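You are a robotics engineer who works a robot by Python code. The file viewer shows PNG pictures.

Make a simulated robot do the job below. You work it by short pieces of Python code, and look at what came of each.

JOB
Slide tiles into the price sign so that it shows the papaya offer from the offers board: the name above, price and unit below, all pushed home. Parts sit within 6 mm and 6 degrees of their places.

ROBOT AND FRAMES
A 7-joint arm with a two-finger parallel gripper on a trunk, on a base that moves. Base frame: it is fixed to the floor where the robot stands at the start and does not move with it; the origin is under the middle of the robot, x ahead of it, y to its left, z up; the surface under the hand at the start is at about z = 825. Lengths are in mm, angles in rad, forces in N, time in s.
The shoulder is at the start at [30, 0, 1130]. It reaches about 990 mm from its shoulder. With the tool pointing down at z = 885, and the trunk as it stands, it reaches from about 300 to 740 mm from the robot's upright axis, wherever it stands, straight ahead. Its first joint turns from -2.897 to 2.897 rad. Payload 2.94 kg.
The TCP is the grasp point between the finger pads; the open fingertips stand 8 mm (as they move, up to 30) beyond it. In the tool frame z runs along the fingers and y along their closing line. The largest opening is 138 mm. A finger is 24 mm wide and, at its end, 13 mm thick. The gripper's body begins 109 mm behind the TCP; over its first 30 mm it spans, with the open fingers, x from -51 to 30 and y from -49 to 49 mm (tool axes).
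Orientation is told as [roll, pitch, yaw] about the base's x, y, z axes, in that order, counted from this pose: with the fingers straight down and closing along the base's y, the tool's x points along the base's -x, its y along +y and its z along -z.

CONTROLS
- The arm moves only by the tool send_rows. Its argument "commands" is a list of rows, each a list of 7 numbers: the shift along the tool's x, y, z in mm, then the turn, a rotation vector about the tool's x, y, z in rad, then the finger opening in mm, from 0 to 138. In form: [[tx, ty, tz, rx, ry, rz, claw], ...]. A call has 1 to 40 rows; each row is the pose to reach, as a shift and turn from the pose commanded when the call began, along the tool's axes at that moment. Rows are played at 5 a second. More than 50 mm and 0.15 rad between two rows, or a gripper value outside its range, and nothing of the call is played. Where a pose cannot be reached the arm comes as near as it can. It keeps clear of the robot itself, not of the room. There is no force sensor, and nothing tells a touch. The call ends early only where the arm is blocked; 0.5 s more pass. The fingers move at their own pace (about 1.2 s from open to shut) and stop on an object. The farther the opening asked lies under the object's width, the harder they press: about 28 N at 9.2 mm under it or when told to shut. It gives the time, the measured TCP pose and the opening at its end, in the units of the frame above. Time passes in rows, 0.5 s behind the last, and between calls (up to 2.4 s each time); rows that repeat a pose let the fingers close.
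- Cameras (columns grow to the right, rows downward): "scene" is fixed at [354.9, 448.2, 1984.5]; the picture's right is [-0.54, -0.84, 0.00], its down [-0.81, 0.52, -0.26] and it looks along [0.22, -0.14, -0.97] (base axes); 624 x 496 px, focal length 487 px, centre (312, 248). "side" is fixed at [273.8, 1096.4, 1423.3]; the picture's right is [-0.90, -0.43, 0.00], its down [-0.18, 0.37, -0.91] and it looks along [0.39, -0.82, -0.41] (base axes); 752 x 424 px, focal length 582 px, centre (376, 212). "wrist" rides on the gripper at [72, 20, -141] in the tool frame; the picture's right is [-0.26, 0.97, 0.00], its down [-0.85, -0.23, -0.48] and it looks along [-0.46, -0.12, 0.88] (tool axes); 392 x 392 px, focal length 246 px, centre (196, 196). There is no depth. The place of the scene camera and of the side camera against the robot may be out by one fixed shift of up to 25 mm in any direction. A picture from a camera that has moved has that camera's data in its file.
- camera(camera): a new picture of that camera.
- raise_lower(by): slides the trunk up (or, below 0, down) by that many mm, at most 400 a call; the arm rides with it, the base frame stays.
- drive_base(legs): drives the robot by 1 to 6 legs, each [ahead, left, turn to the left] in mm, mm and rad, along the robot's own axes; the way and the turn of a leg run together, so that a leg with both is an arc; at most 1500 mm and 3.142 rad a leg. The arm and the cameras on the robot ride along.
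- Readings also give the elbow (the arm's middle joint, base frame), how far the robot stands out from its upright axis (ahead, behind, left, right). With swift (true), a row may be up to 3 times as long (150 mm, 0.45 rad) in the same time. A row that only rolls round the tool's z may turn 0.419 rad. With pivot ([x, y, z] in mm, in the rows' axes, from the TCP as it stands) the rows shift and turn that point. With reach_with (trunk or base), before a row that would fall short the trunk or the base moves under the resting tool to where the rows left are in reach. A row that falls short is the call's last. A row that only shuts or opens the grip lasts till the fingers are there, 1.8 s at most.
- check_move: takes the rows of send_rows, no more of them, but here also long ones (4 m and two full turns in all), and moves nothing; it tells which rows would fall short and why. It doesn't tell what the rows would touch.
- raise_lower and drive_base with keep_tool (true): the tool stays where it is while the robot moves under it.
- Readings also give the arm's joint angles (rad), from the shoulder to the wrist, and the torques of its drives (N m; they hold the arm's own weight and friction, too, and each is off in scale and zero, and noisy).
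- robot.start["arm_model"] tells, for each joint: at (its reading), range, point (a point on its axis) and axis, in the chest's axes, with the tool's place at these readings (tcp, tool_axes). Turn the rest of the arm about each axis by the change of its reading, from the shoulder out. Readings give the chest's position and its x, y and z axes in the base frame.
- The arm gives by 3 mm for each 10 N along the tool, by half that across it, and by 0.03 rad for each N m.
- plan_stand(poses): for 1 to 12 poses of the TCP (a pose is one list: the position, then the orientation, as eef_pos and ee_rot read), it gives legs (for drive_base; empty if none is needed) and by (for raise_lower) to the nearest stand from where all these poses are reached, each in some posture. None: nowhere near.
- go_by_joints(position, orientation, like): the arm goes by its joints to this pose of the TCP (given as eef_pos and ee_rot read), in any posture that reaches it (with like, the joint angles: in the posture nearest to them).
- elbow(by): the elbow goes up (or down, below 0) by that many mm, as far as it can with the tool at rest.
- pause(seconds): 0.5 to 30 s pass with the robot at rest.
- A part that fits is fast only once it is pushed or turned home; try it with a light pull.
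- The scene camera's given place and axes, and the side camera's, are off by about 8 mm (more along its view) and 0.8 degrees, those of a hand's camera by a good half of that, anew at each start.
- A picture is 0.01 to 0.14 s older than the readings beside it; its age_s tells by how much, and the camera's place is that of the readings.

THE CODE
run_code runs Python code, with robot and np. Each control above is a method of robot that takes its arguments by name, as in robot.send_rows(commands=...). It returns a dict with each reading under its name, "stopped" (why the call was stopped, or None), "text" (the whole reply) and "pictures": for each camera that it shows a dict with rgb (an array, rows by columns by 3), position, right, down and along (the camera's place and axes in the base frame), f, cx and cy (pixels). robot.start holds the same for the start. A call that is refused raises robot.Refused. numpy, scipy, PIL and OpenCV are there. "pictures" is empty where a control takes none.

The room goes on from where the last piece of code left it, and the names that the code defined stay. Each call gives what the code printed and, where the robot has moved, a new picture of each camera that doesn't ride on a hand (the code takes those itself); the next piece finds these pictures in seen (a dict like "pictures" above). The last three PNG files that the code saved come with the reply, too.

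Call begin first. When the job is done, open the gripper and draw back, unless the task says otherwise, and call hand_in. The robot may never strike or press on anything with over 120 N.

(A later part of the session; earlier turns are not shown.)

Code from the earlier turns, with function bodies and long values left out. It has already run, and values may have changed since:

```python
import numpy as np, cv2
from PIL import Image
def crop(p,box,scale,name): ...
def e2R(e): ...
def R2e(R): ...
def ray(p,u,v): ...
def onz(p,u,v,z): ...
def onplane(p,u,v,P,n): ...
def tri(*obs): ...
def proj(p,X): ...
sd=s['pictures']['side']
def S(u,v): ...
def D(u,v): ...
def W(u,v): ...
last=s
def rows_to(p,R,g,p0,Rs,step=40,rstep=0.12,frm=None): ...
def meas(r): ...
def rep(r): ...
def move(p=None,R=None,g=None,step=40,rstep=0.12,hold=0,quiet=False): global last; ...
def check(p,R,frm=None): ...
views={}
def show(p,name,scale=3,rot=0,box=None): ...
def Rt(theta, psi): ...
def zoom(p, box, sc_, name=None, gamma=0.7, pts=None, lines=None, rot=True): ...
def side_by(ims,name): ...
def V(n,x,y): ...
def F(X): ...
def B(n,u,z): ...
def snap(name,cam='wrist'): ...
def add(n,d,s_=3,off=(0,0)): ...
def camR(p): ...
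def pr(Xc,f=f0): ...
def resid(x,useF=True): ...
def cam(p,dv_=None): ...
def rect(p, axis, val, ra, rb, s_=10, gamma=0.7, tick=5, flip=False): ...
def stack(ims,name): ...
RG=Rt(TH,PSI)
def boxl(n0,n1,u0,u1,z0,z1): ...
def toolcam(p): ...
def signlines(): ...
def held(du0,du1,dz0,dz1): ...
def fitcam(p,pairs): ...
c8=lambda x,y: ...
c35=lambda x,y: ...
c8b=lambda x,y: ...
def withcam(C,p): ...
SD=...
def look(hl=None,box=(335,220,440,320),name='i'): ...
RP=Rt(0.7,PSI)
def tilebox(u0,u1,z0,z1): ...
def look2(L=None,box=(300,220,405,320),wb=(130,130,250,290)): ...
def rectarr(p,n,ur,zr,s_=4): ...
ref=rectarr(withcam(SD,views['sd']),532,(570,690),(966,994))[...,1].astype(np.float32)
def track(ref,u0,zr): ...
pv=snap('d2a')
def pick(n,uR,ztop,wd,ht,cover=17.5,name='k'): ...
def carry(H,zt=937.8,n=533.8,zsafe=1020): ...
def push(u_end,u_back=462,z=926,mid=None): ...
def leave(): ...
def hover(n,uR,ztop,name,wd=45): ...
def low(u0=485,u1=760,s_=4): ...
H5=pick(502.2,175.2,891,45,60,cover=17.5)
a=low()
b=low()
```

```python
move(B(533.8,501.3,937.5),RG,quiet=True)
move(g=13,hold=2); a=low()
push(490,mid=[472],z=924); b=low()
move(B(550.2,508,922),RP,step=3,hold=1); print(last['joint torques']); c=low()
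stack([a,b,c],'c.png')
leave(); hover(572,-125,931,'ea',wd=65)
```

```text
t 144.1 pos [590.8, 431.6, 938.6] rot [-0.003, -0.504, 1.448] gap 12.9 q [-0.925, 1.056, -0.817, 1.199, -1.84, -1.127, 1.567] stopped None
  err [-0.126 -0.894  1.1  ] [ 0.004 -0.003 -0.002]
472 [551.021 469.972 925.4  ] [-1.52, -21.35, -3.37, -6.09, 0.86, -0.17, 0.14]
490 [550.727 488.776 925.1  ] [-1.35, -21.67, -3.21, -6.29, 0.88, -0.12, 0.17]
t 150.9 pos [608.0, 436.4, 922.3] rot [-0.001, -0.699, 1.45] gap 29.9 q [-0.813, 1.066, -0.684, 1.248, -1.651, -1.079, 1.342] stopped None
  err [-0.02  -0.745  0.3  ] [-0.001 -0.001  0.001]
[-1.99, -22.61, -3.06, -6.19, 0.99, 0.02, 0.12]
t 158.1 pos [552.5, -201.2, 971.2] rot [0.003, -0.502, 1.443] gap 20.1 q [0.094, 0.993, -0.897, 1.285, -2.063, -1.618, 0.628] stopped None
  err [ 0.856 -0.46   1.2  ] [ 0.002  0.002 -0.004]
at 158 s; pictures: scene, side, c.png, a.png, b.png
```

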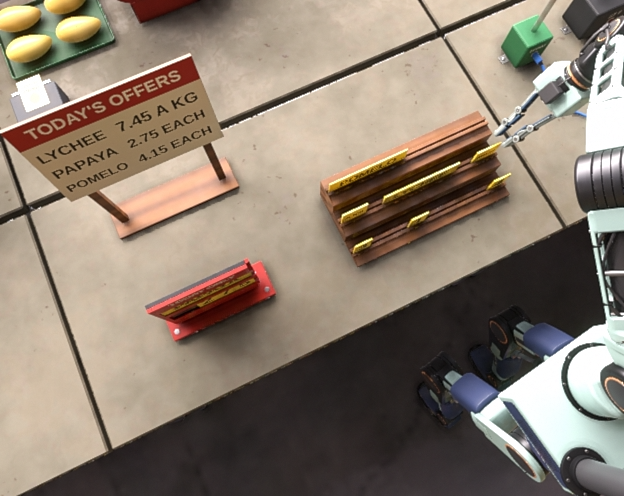

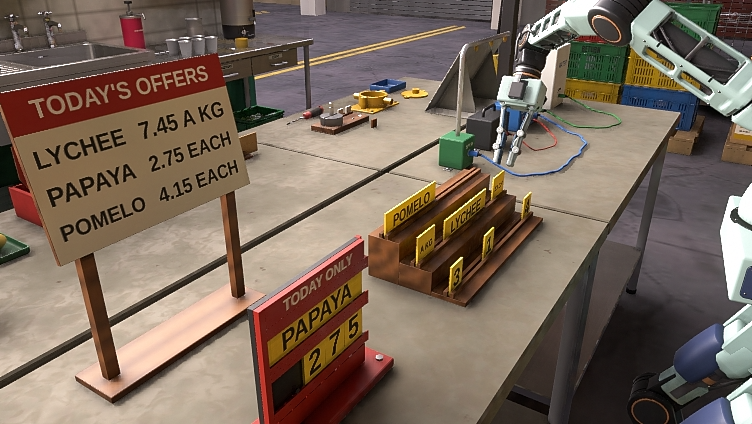

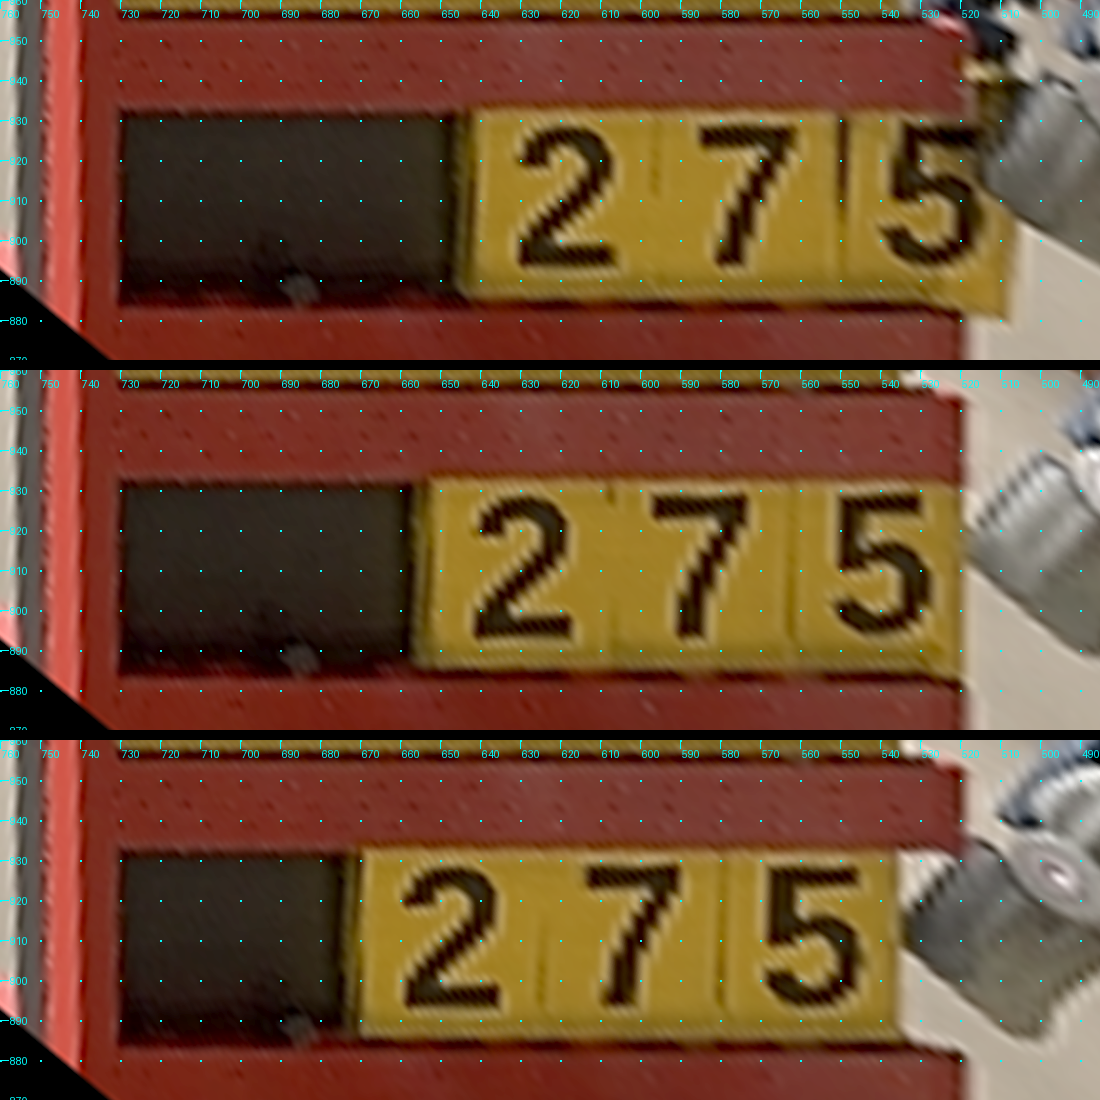

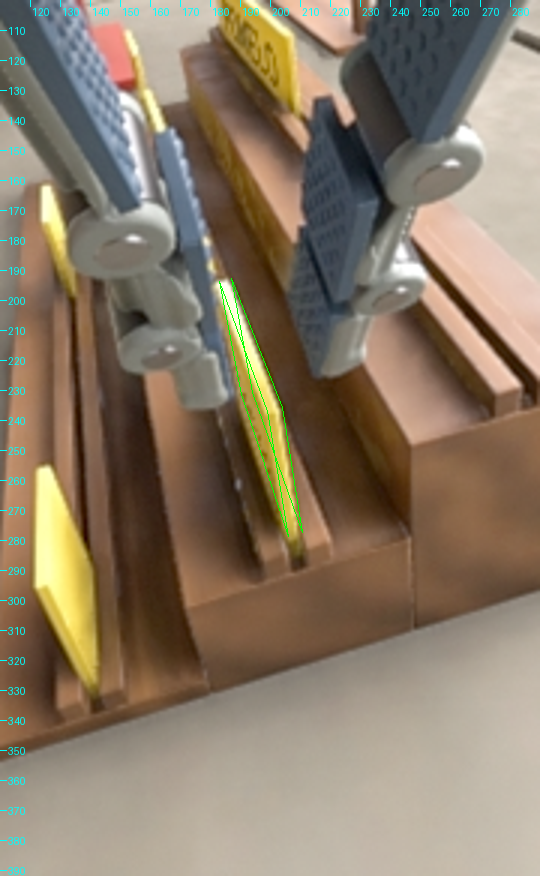

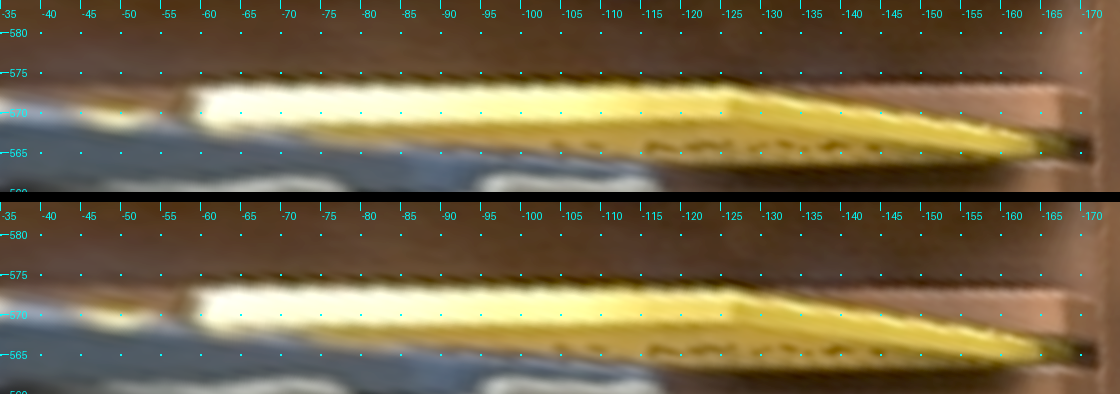

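```python
HE=pick(571.3,-125.4,931,65,60,cover=21); 
Image.open('a.png').resize((1000,576)).save('c.png')
carry(HE,zt=937.5,zsafe=1040)
look(HE,box=(335,260,420,360))
rect(withcam(SD,views['sd']),'n',532,(435,590),(865,965),6,tick=5).save('b.png')
```

```text
t 160.5 pos [549.9, -198.6, 927.9] rot [0.001, -0.499, 1.448] gap 3.9 q [0.089, 1.058, -0.887, 1.314, -2.019, -1.564, 0.578] stopped None
  err [-1.44  -1.121  0.9  ] [-0.001  0.001 -0.   ]
t 161.5 pos [551.2, -198.3, 952.2] rot [0.001, -0.499, 1.448] gap 3.9 q [0.082, 1.023, -0.902, 1.306, -2.04, -1.593, 0.6] stopped None
  err [-0.14  -0.821  1.2  ] [-0.001  0.001 -0.   ]
t 169.2 pos [585.4, 383.2, 937.9] rot [-0.002, -0.5, 1.451] gap 3.9 q [-0.899, 0.986, -0.803, 1.351, -1.847, -1.114, 1.435] stopped None
  err [0.532 0.036 0.4  ] [-0.    -0.002  0.001]
at 169 s; pictures: scene, side, c.png, a.png, b.png
```

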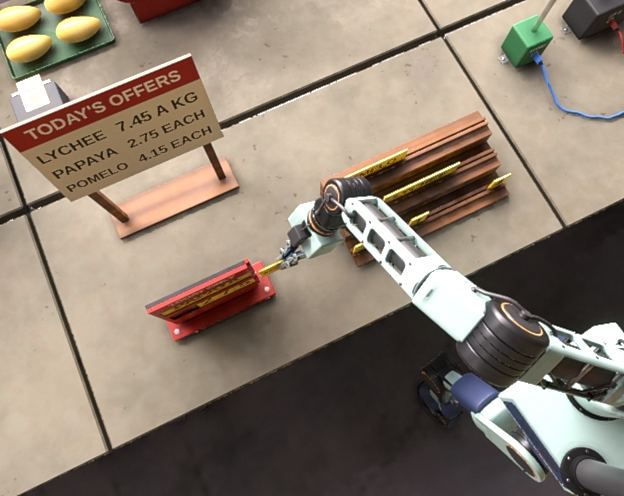

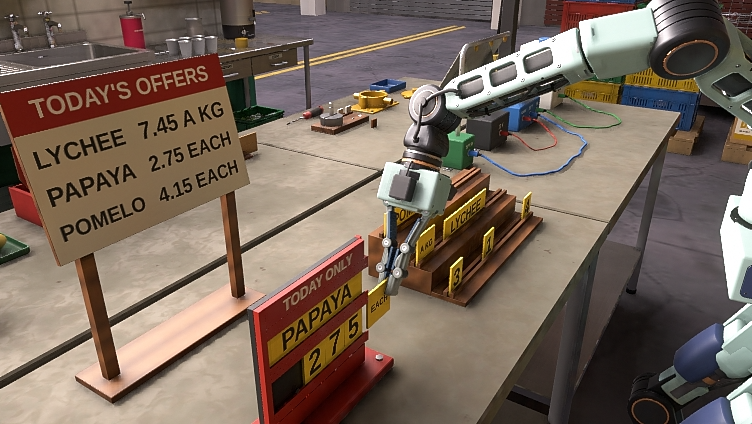

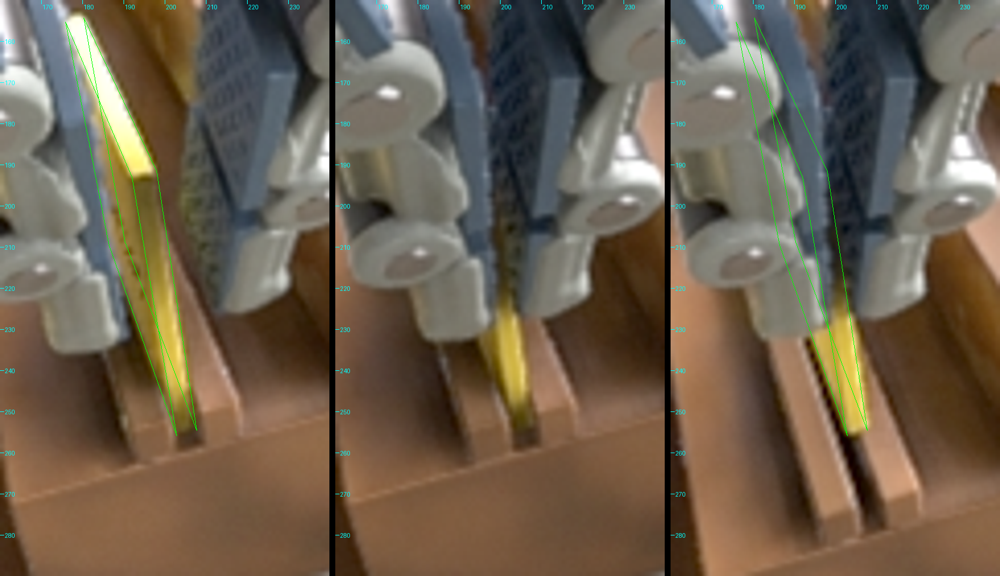

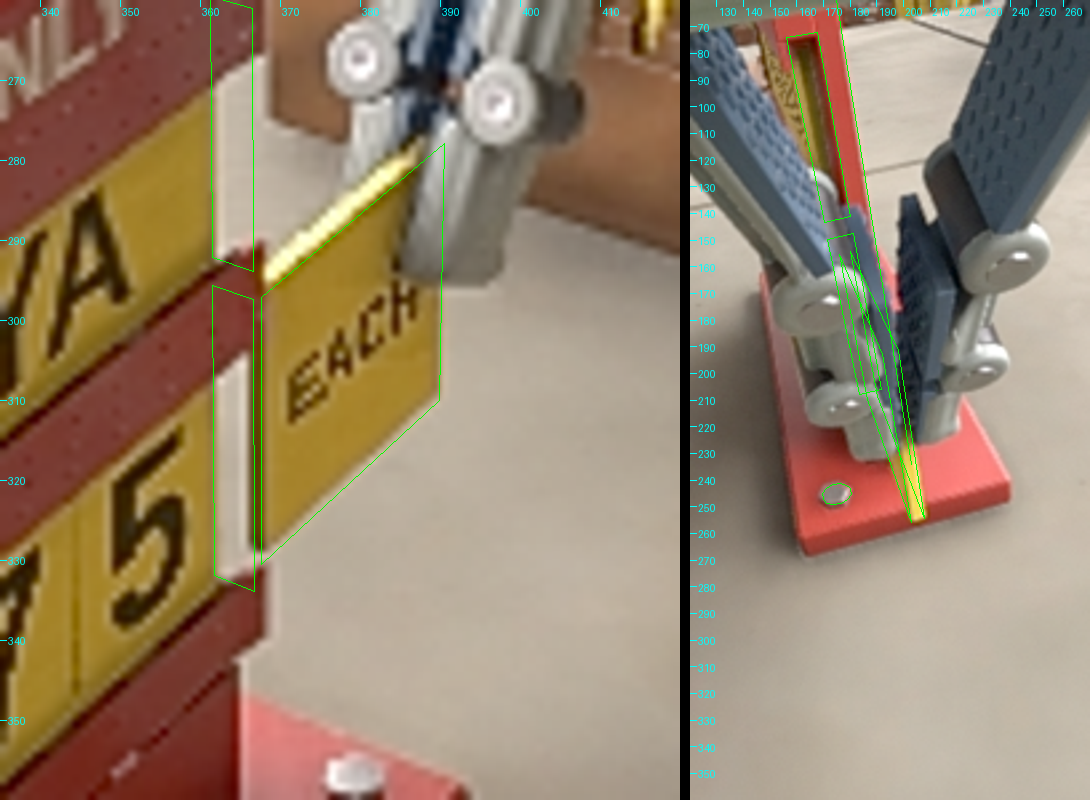

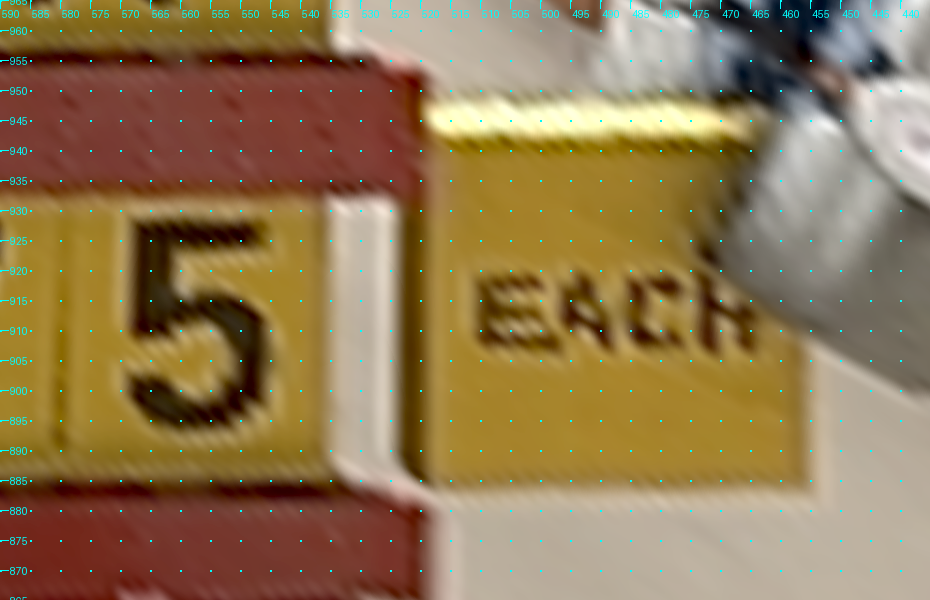

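```python
ims=[]
for u in (468,485,499.5):
    move(B(533.8,u,937.4),RG,step=2.5,hold=1); print(last['joint torques']); ims.append(low())
stack(ims,'b.png')
```

```text
t 171.0 pos [587.5, 397.7, 937.3] rot [-0.002, -0.5, 1.451] gap 3.9 q [-0.904, 1.007, -0.798, 1.306, -1.848, -1.112, 1.477] stopped None
  err [ 0.633 -1.742 -0.1  ] [-0.    -0.002  0.001]
[-1.91, -21.91, -3.9, -5.66, 0.86, 0.29, 0.1]
t 172.7 pos [588.7, 415.8, 938.3] rot [-0.002, -0.5, 1.451] gap 3.9 q [-0.911, 1.028, -0.796, 1.251, -1.854, -1.112, 1.524] stopped None
  err [-0.239 -0.515  0.9  ] [-0.    -0.002  0.001]
[-0.95, -21.65, -4.19, -6.06, 0.72, 0.38, 0.14]
t 174.2 pos [590.2, 429.6, 938.3] rot [-0.002, -0.5, 1.451] gap 3.9 q [-0.915, 1.047, -0.794, 1.206, -1.855, -1.112, 1.562] stopped None
  err [-0.506 -1.107  0.9  ] [-0.    -0.002  0.001]
[-1.52, -22.39, -4.01, -5.82, 0.85, 0.37, 0.09]
at 174 s; pictures: scene, side, b.png
```

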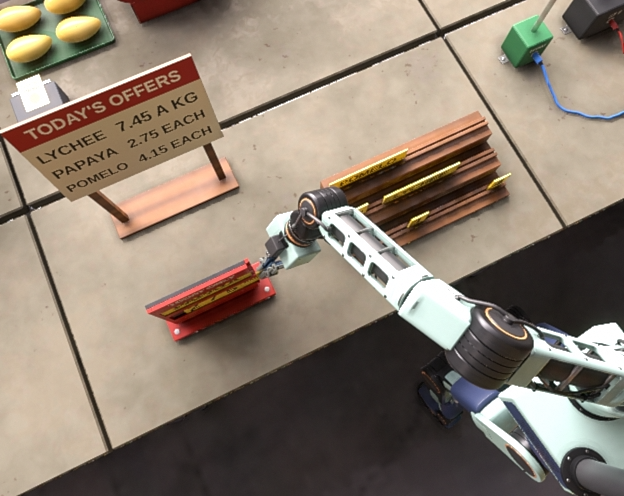

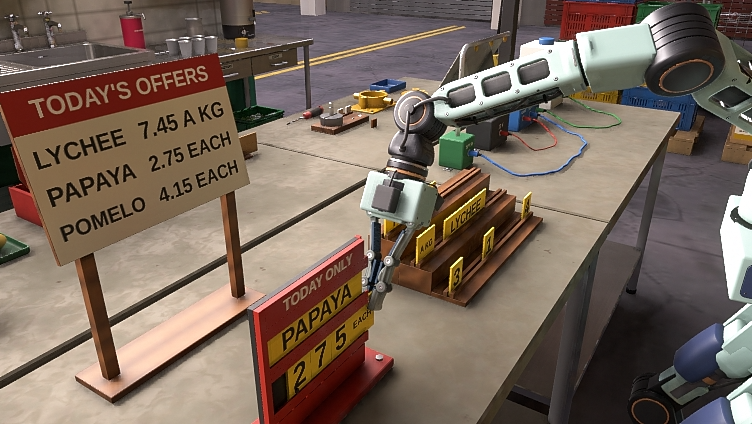

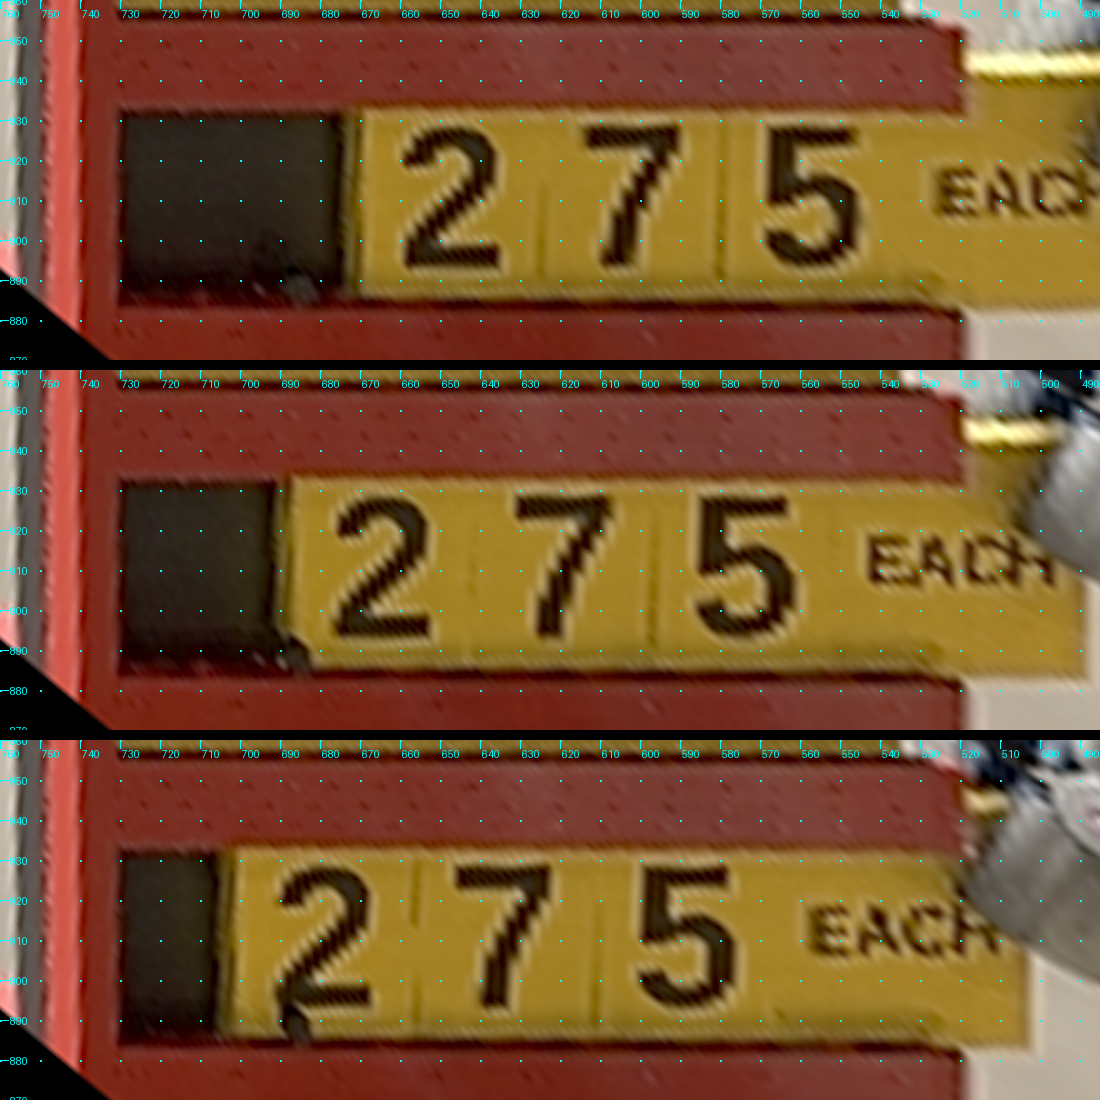

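```python
move(g=13,hold=2); a=low()
ref2=rectarr(withcam(SD,views['sd']),532,(570,695),(897,929))[...,1].astype(np.float32)
push(490,u_back=458,mid=[469],z=924); b=low(); print(track(ref2,570,(897,929)))
for u in (500,504,506,507.5,509):
    move(B(550.2,u,922),RP,step=3,hold=1,quiet=True); print(u,F(last['eef_pos']),track(ref2,570,(897,929)),last['joint torques'])
stack([a,b,low()],'c.png')
```

```text
t 175.2 pos [590.2, 429.6, 938.3] rot [-0.002, -0.5, 1.451] gap 12.9 q [-0.915, 1.047, -0.792, 1.208, -1.855, -1.112, 1.562] stopped None
  err [-0.506 -1.107  0.9  ] [-0.    -0.002  0.001]
469 [550.408 467.579 923.2  ] [-1.86, -21.85, -3.03, -5.72, 1.03, -0.12, 0.09]
490 [550.654 489.372 924.7  ] [-2.15, -21.53, -2.95, -6.03, 0.93, 0.0, 0.13]
(np.float64(15.75), np.float64(0.0), 0.9656721949577332)
500 [550.997 498.885 921.9  ] (np.float64(25.75), np.float64(0.0), 0.9619588255882263) [-1.94, -22.18, -3.39, -6.31, 0.9, -0.05, 0.11]
504 [551.488 502.27  922.7  ] (np.float64(30.0), np.float64(0.0), 0.9620329737663269) [-1.84, -21.92, -3.05, -5.89, 0.85, -0.06, 0.13]
506 [549.82  505.188 923.1  ] (np.float64(32.0), np.float64(0.0), 0.9611383676528931) [-1.89, -22.07, -3.22, -6.42, 0.89, -0.05, 0.17]
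507.5 [550.267 505.646 923.   ] (np.float64(32.25), np.float64(0.0), 0.963315486907959) [-1.8, -22.05, -3.23, -6.55, 1.09, -0.02, 0.12]
509 [550.889 506.327 921.8  ] (np.float64(32.5), np.float64(0.0), 0.9635692238807678) [-2.82, -22.67, -2.57, -7.49, 1.45, -0.09, 0.17]
at 184 s; pictures: scene, side, c.png
```

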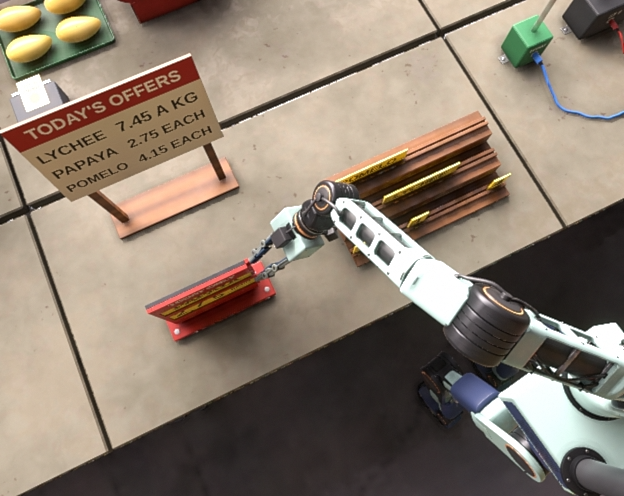

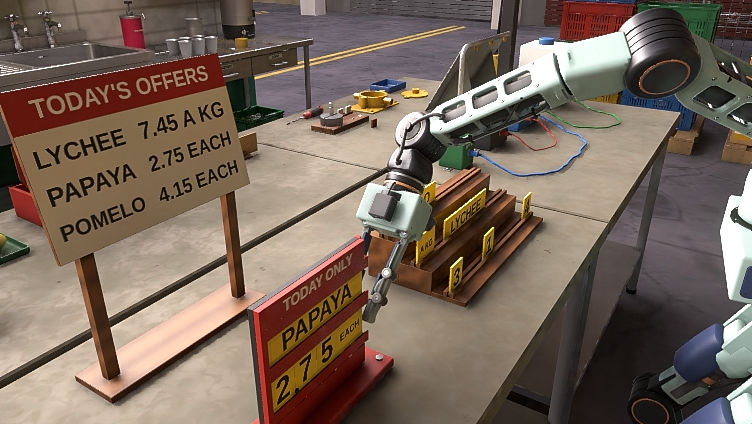

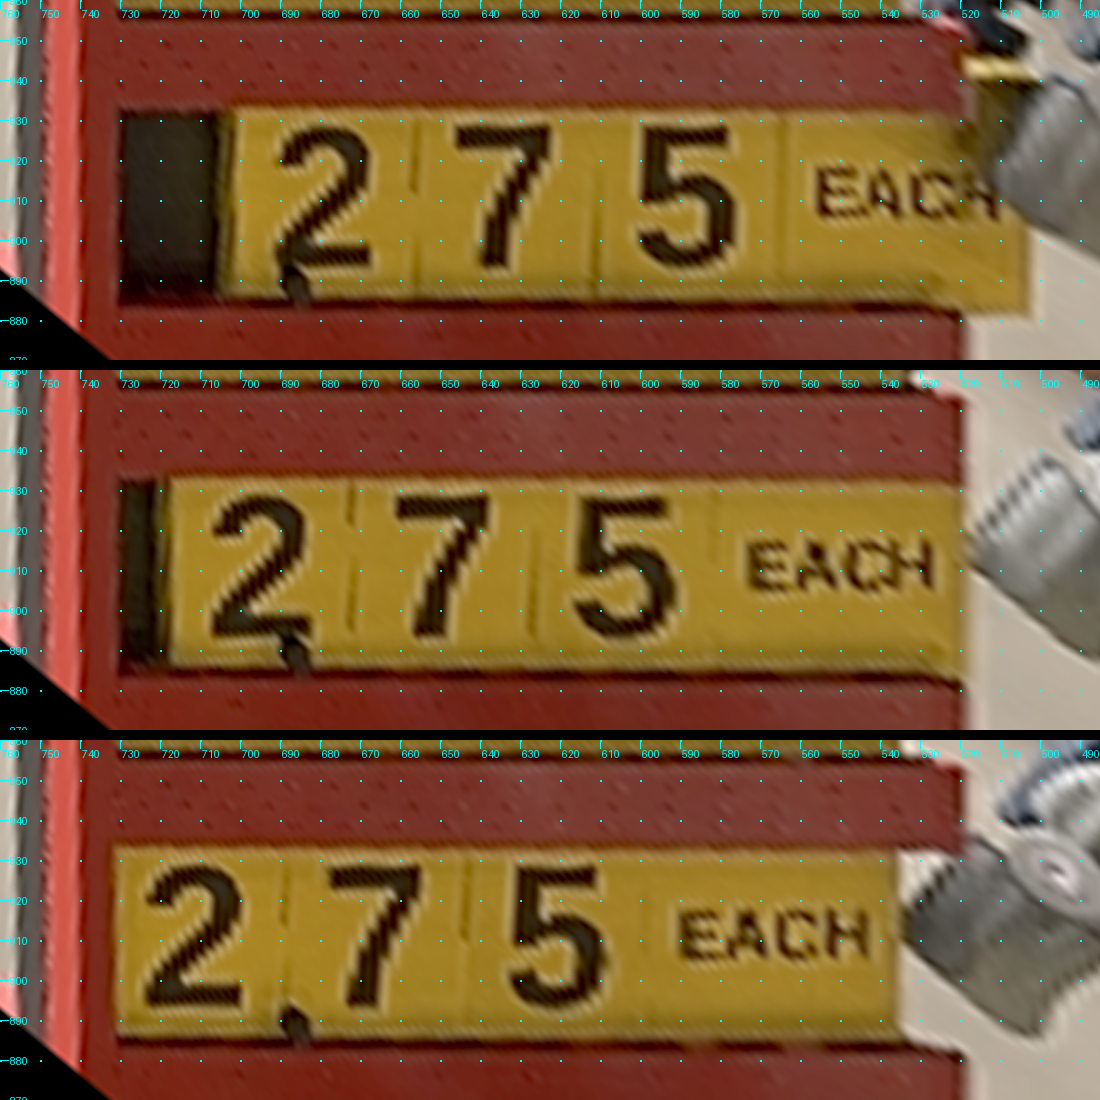

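```python
move(B(550.2,470,922),RP,step=8,quiet=True); print(track(ref2,570,(897,929)),track(ref,570,(966,994)))
move(B(510,440,1030),RG,quiet=True)
move([500,400,1040],e2R([0,-0.7,0.7]),g=138,quiet=True)
move([490,510,965],e2R([0,-0.9,0.1]),hold=3)
pv=snap('fin'); show(pv,'a.png',rot=180,scale=2.5)
rect(cam(pv),'n',532,(510,760),(860,1030),5,tick=10).save('b.png')
```

```text
(np.float64(32.25), np.float64(0.0), 0.9627314209938049) (np.float64(37.5), np.float64(0.25), 0.9698321223258972)
!!! off 35.126058702906064 0.15480318079504377 time_s: 190.5
eef_pos: [492.8, 481.4, 985.2]
ee_rot: [-0.014, -0.853, 0.258]
finger_gap: 138.0
joint angles: [-1.859, 1.234, -1.358, 1.747, -1.789, -0.463, 3.016]
joint torques: [-1.38, -16.79, -8.96, -2.56, 0.07, 1.61, 0.09]
elbow: [-33.3, 339.2, 1242.5]
out of reach, approached as far as the arm can: row 5 (row 5: joint 7 at its end (1 is at the shoulder); short by 11.0 mm and 0.052 rad)
joints allow a turn about the tool's z of: [0.0, -6.283]
trunk travel left (down, up): [-350.0, 104.0]
robot x, y, heading: [-0.8, -3.9, 0.002]
stands out: [527.0, 283.0, 565.0, 283.0]
chest position: [0.1, -0.1, 1130.0]
chest axes: [[1.0, 0.0, -0.0001], [0.0, 1.0, -0.0002], [0.0001, 0.0002, 1.0]]
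Traceback (most recent call last):
  File "code48", line 5, in <module>
    move([490,510,965],e2R([0,-0.9,0.1]),hold=3)
    ~~~~^^^^^^^^^^^^^^^^^^^^^^^^^^^^^^^^^^^^^^^^
  File "code3", line 35, in move
    raise RuntimeError('move fell short')
RuntimeError: move fell short
at 191 s; pictures: scene, side
```

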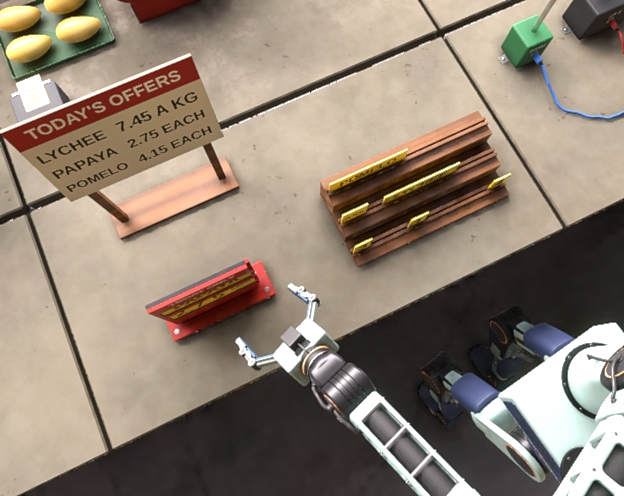

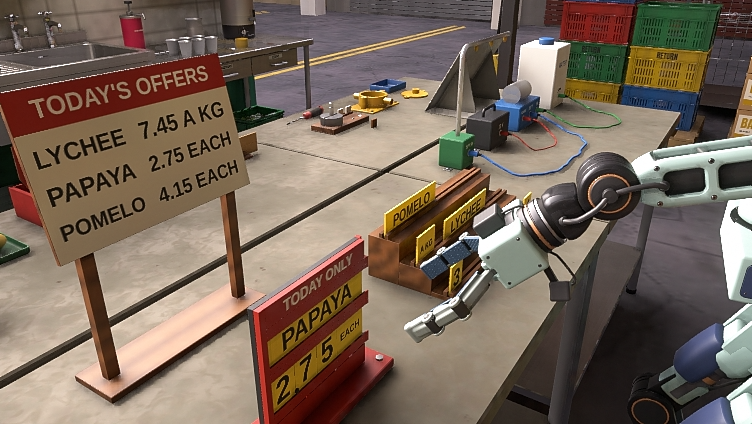

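```python
pv=snap('fin'); show(pv,'a.png',rot=180,scale=2.5)
rect(cam(pv),'n',532,(510,760),(860,1030),5,tick=10).save('b.png')
move([480,400,1060],e2R([0,-0.6,0.7]),quiet=True)
move([470,250,1200],e2R([0,-0.2,0.8]),hold=2)
print(track(ref2,570,(897,929)),track(ref,570,(966,994)))
side_by([zoom(sd,(240,140,560,424),2.4,rot=False,gamma=0.9),zoom(snap('sd','side'),(240,140,560,424),2.4,rot=False,gamma=0.9)],'c.png')
```

```text
t 193.7 pos [471.1, 250.7, 1199.9] rot [-0.001, -0.198, 0.802] gap 138.0 q [-1.471, 0.614, -1.541, 1.496, -2.382, -1.482, 2.304] stopped None
  err [ 1.1  0.7 -0.1] [-0.002  0.001  0.002]
(np.float64(32.25), np.float64(0.0), 0.9635658860206604) (np.float64(37.5), np.float64(0.25), 0.969917356967926)
at 194 s; pictures: scene, side, a.png, b.png, c.png
```

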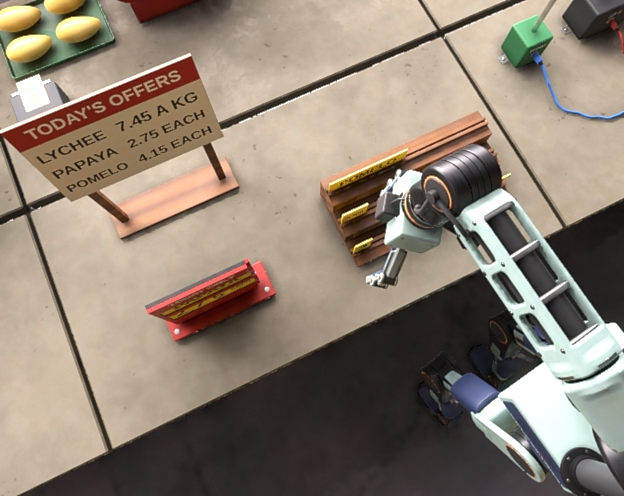

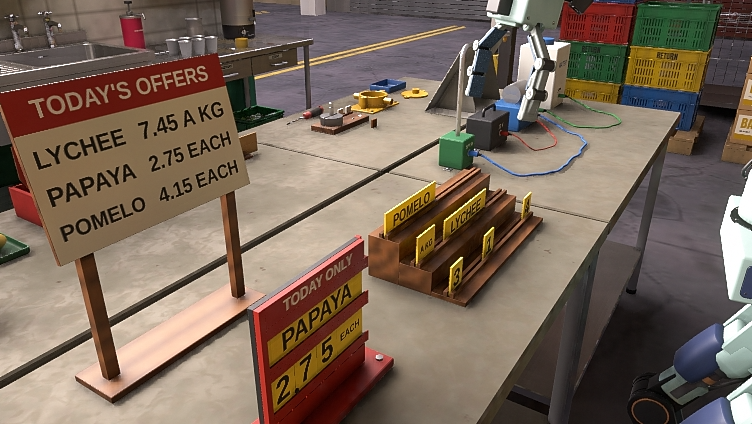

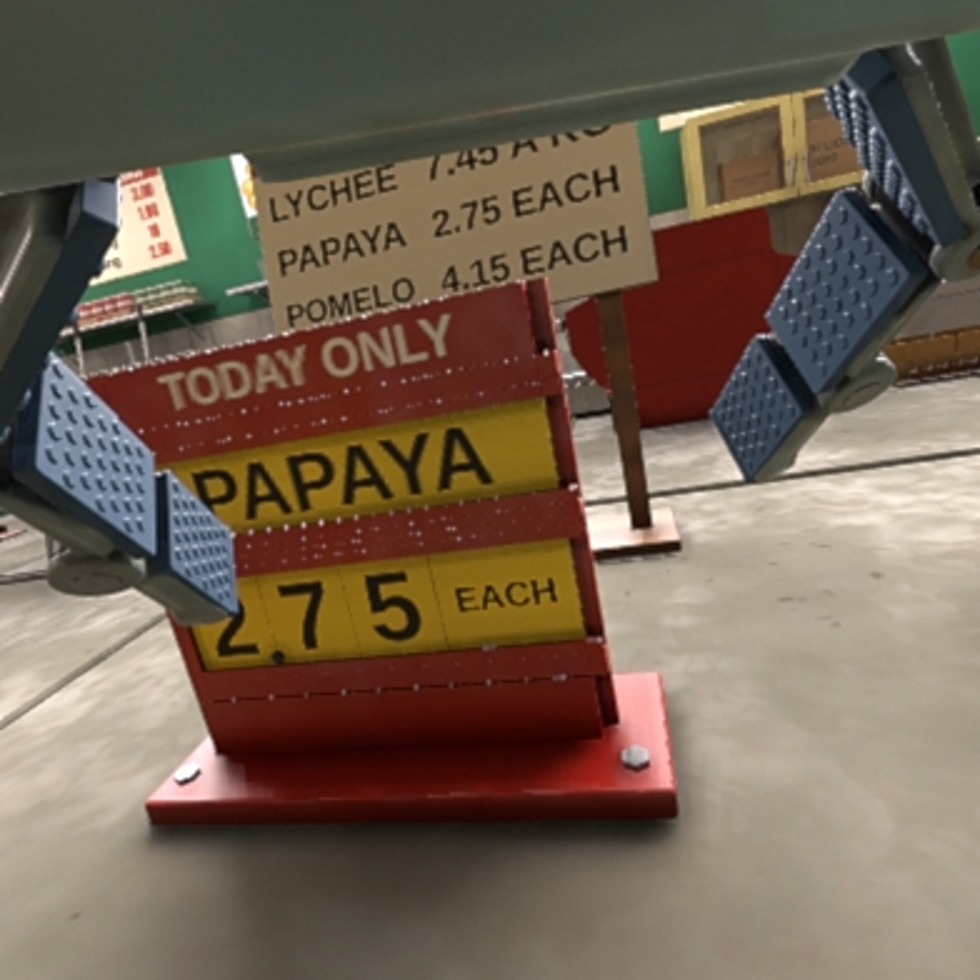

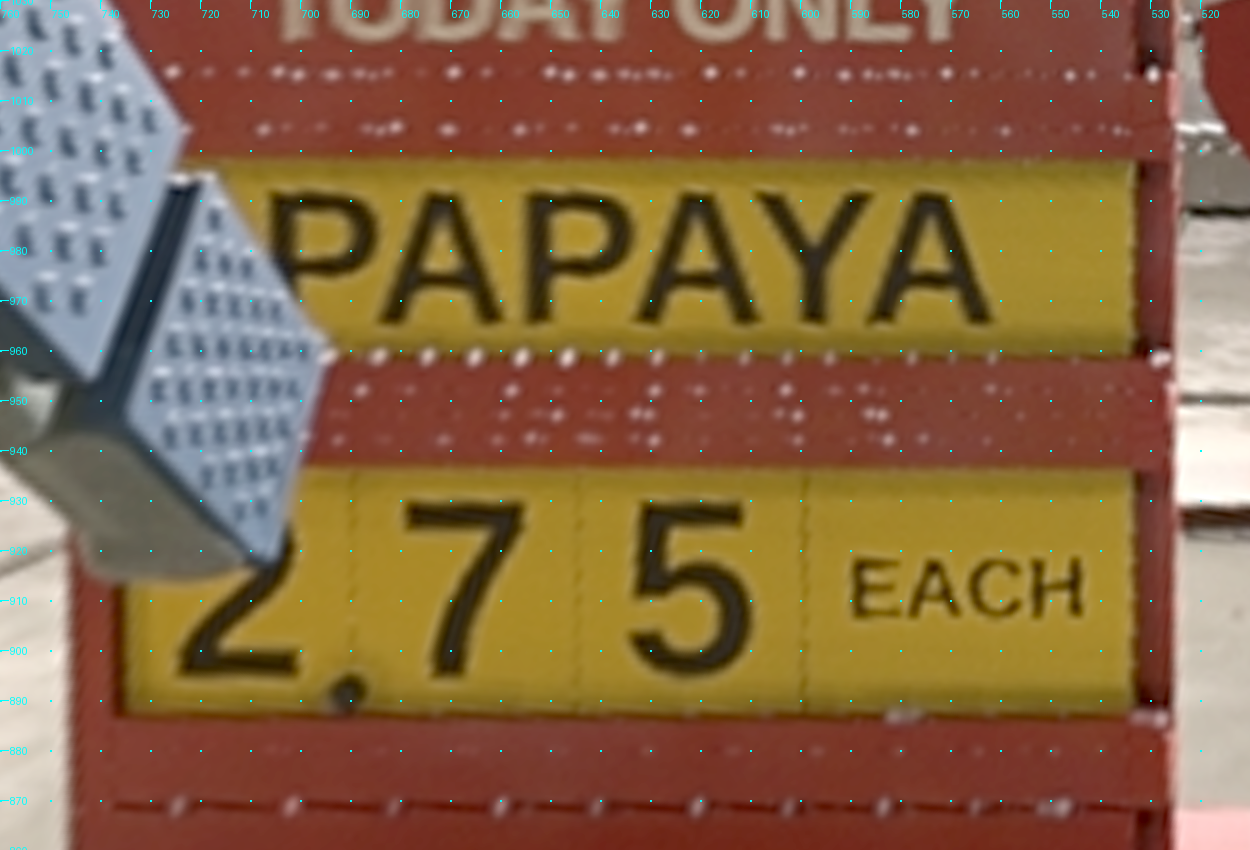

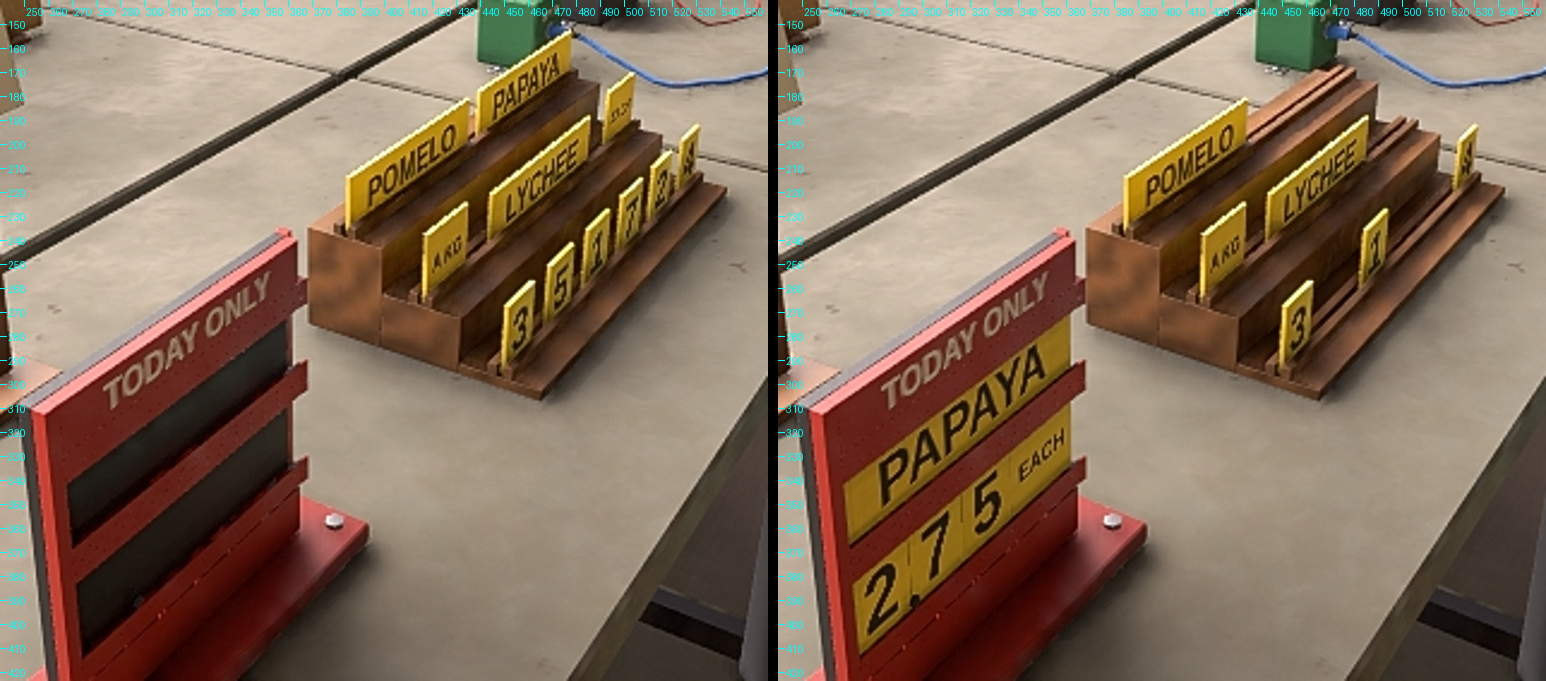

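Request:
hand_in()

```text
Handed in.
```

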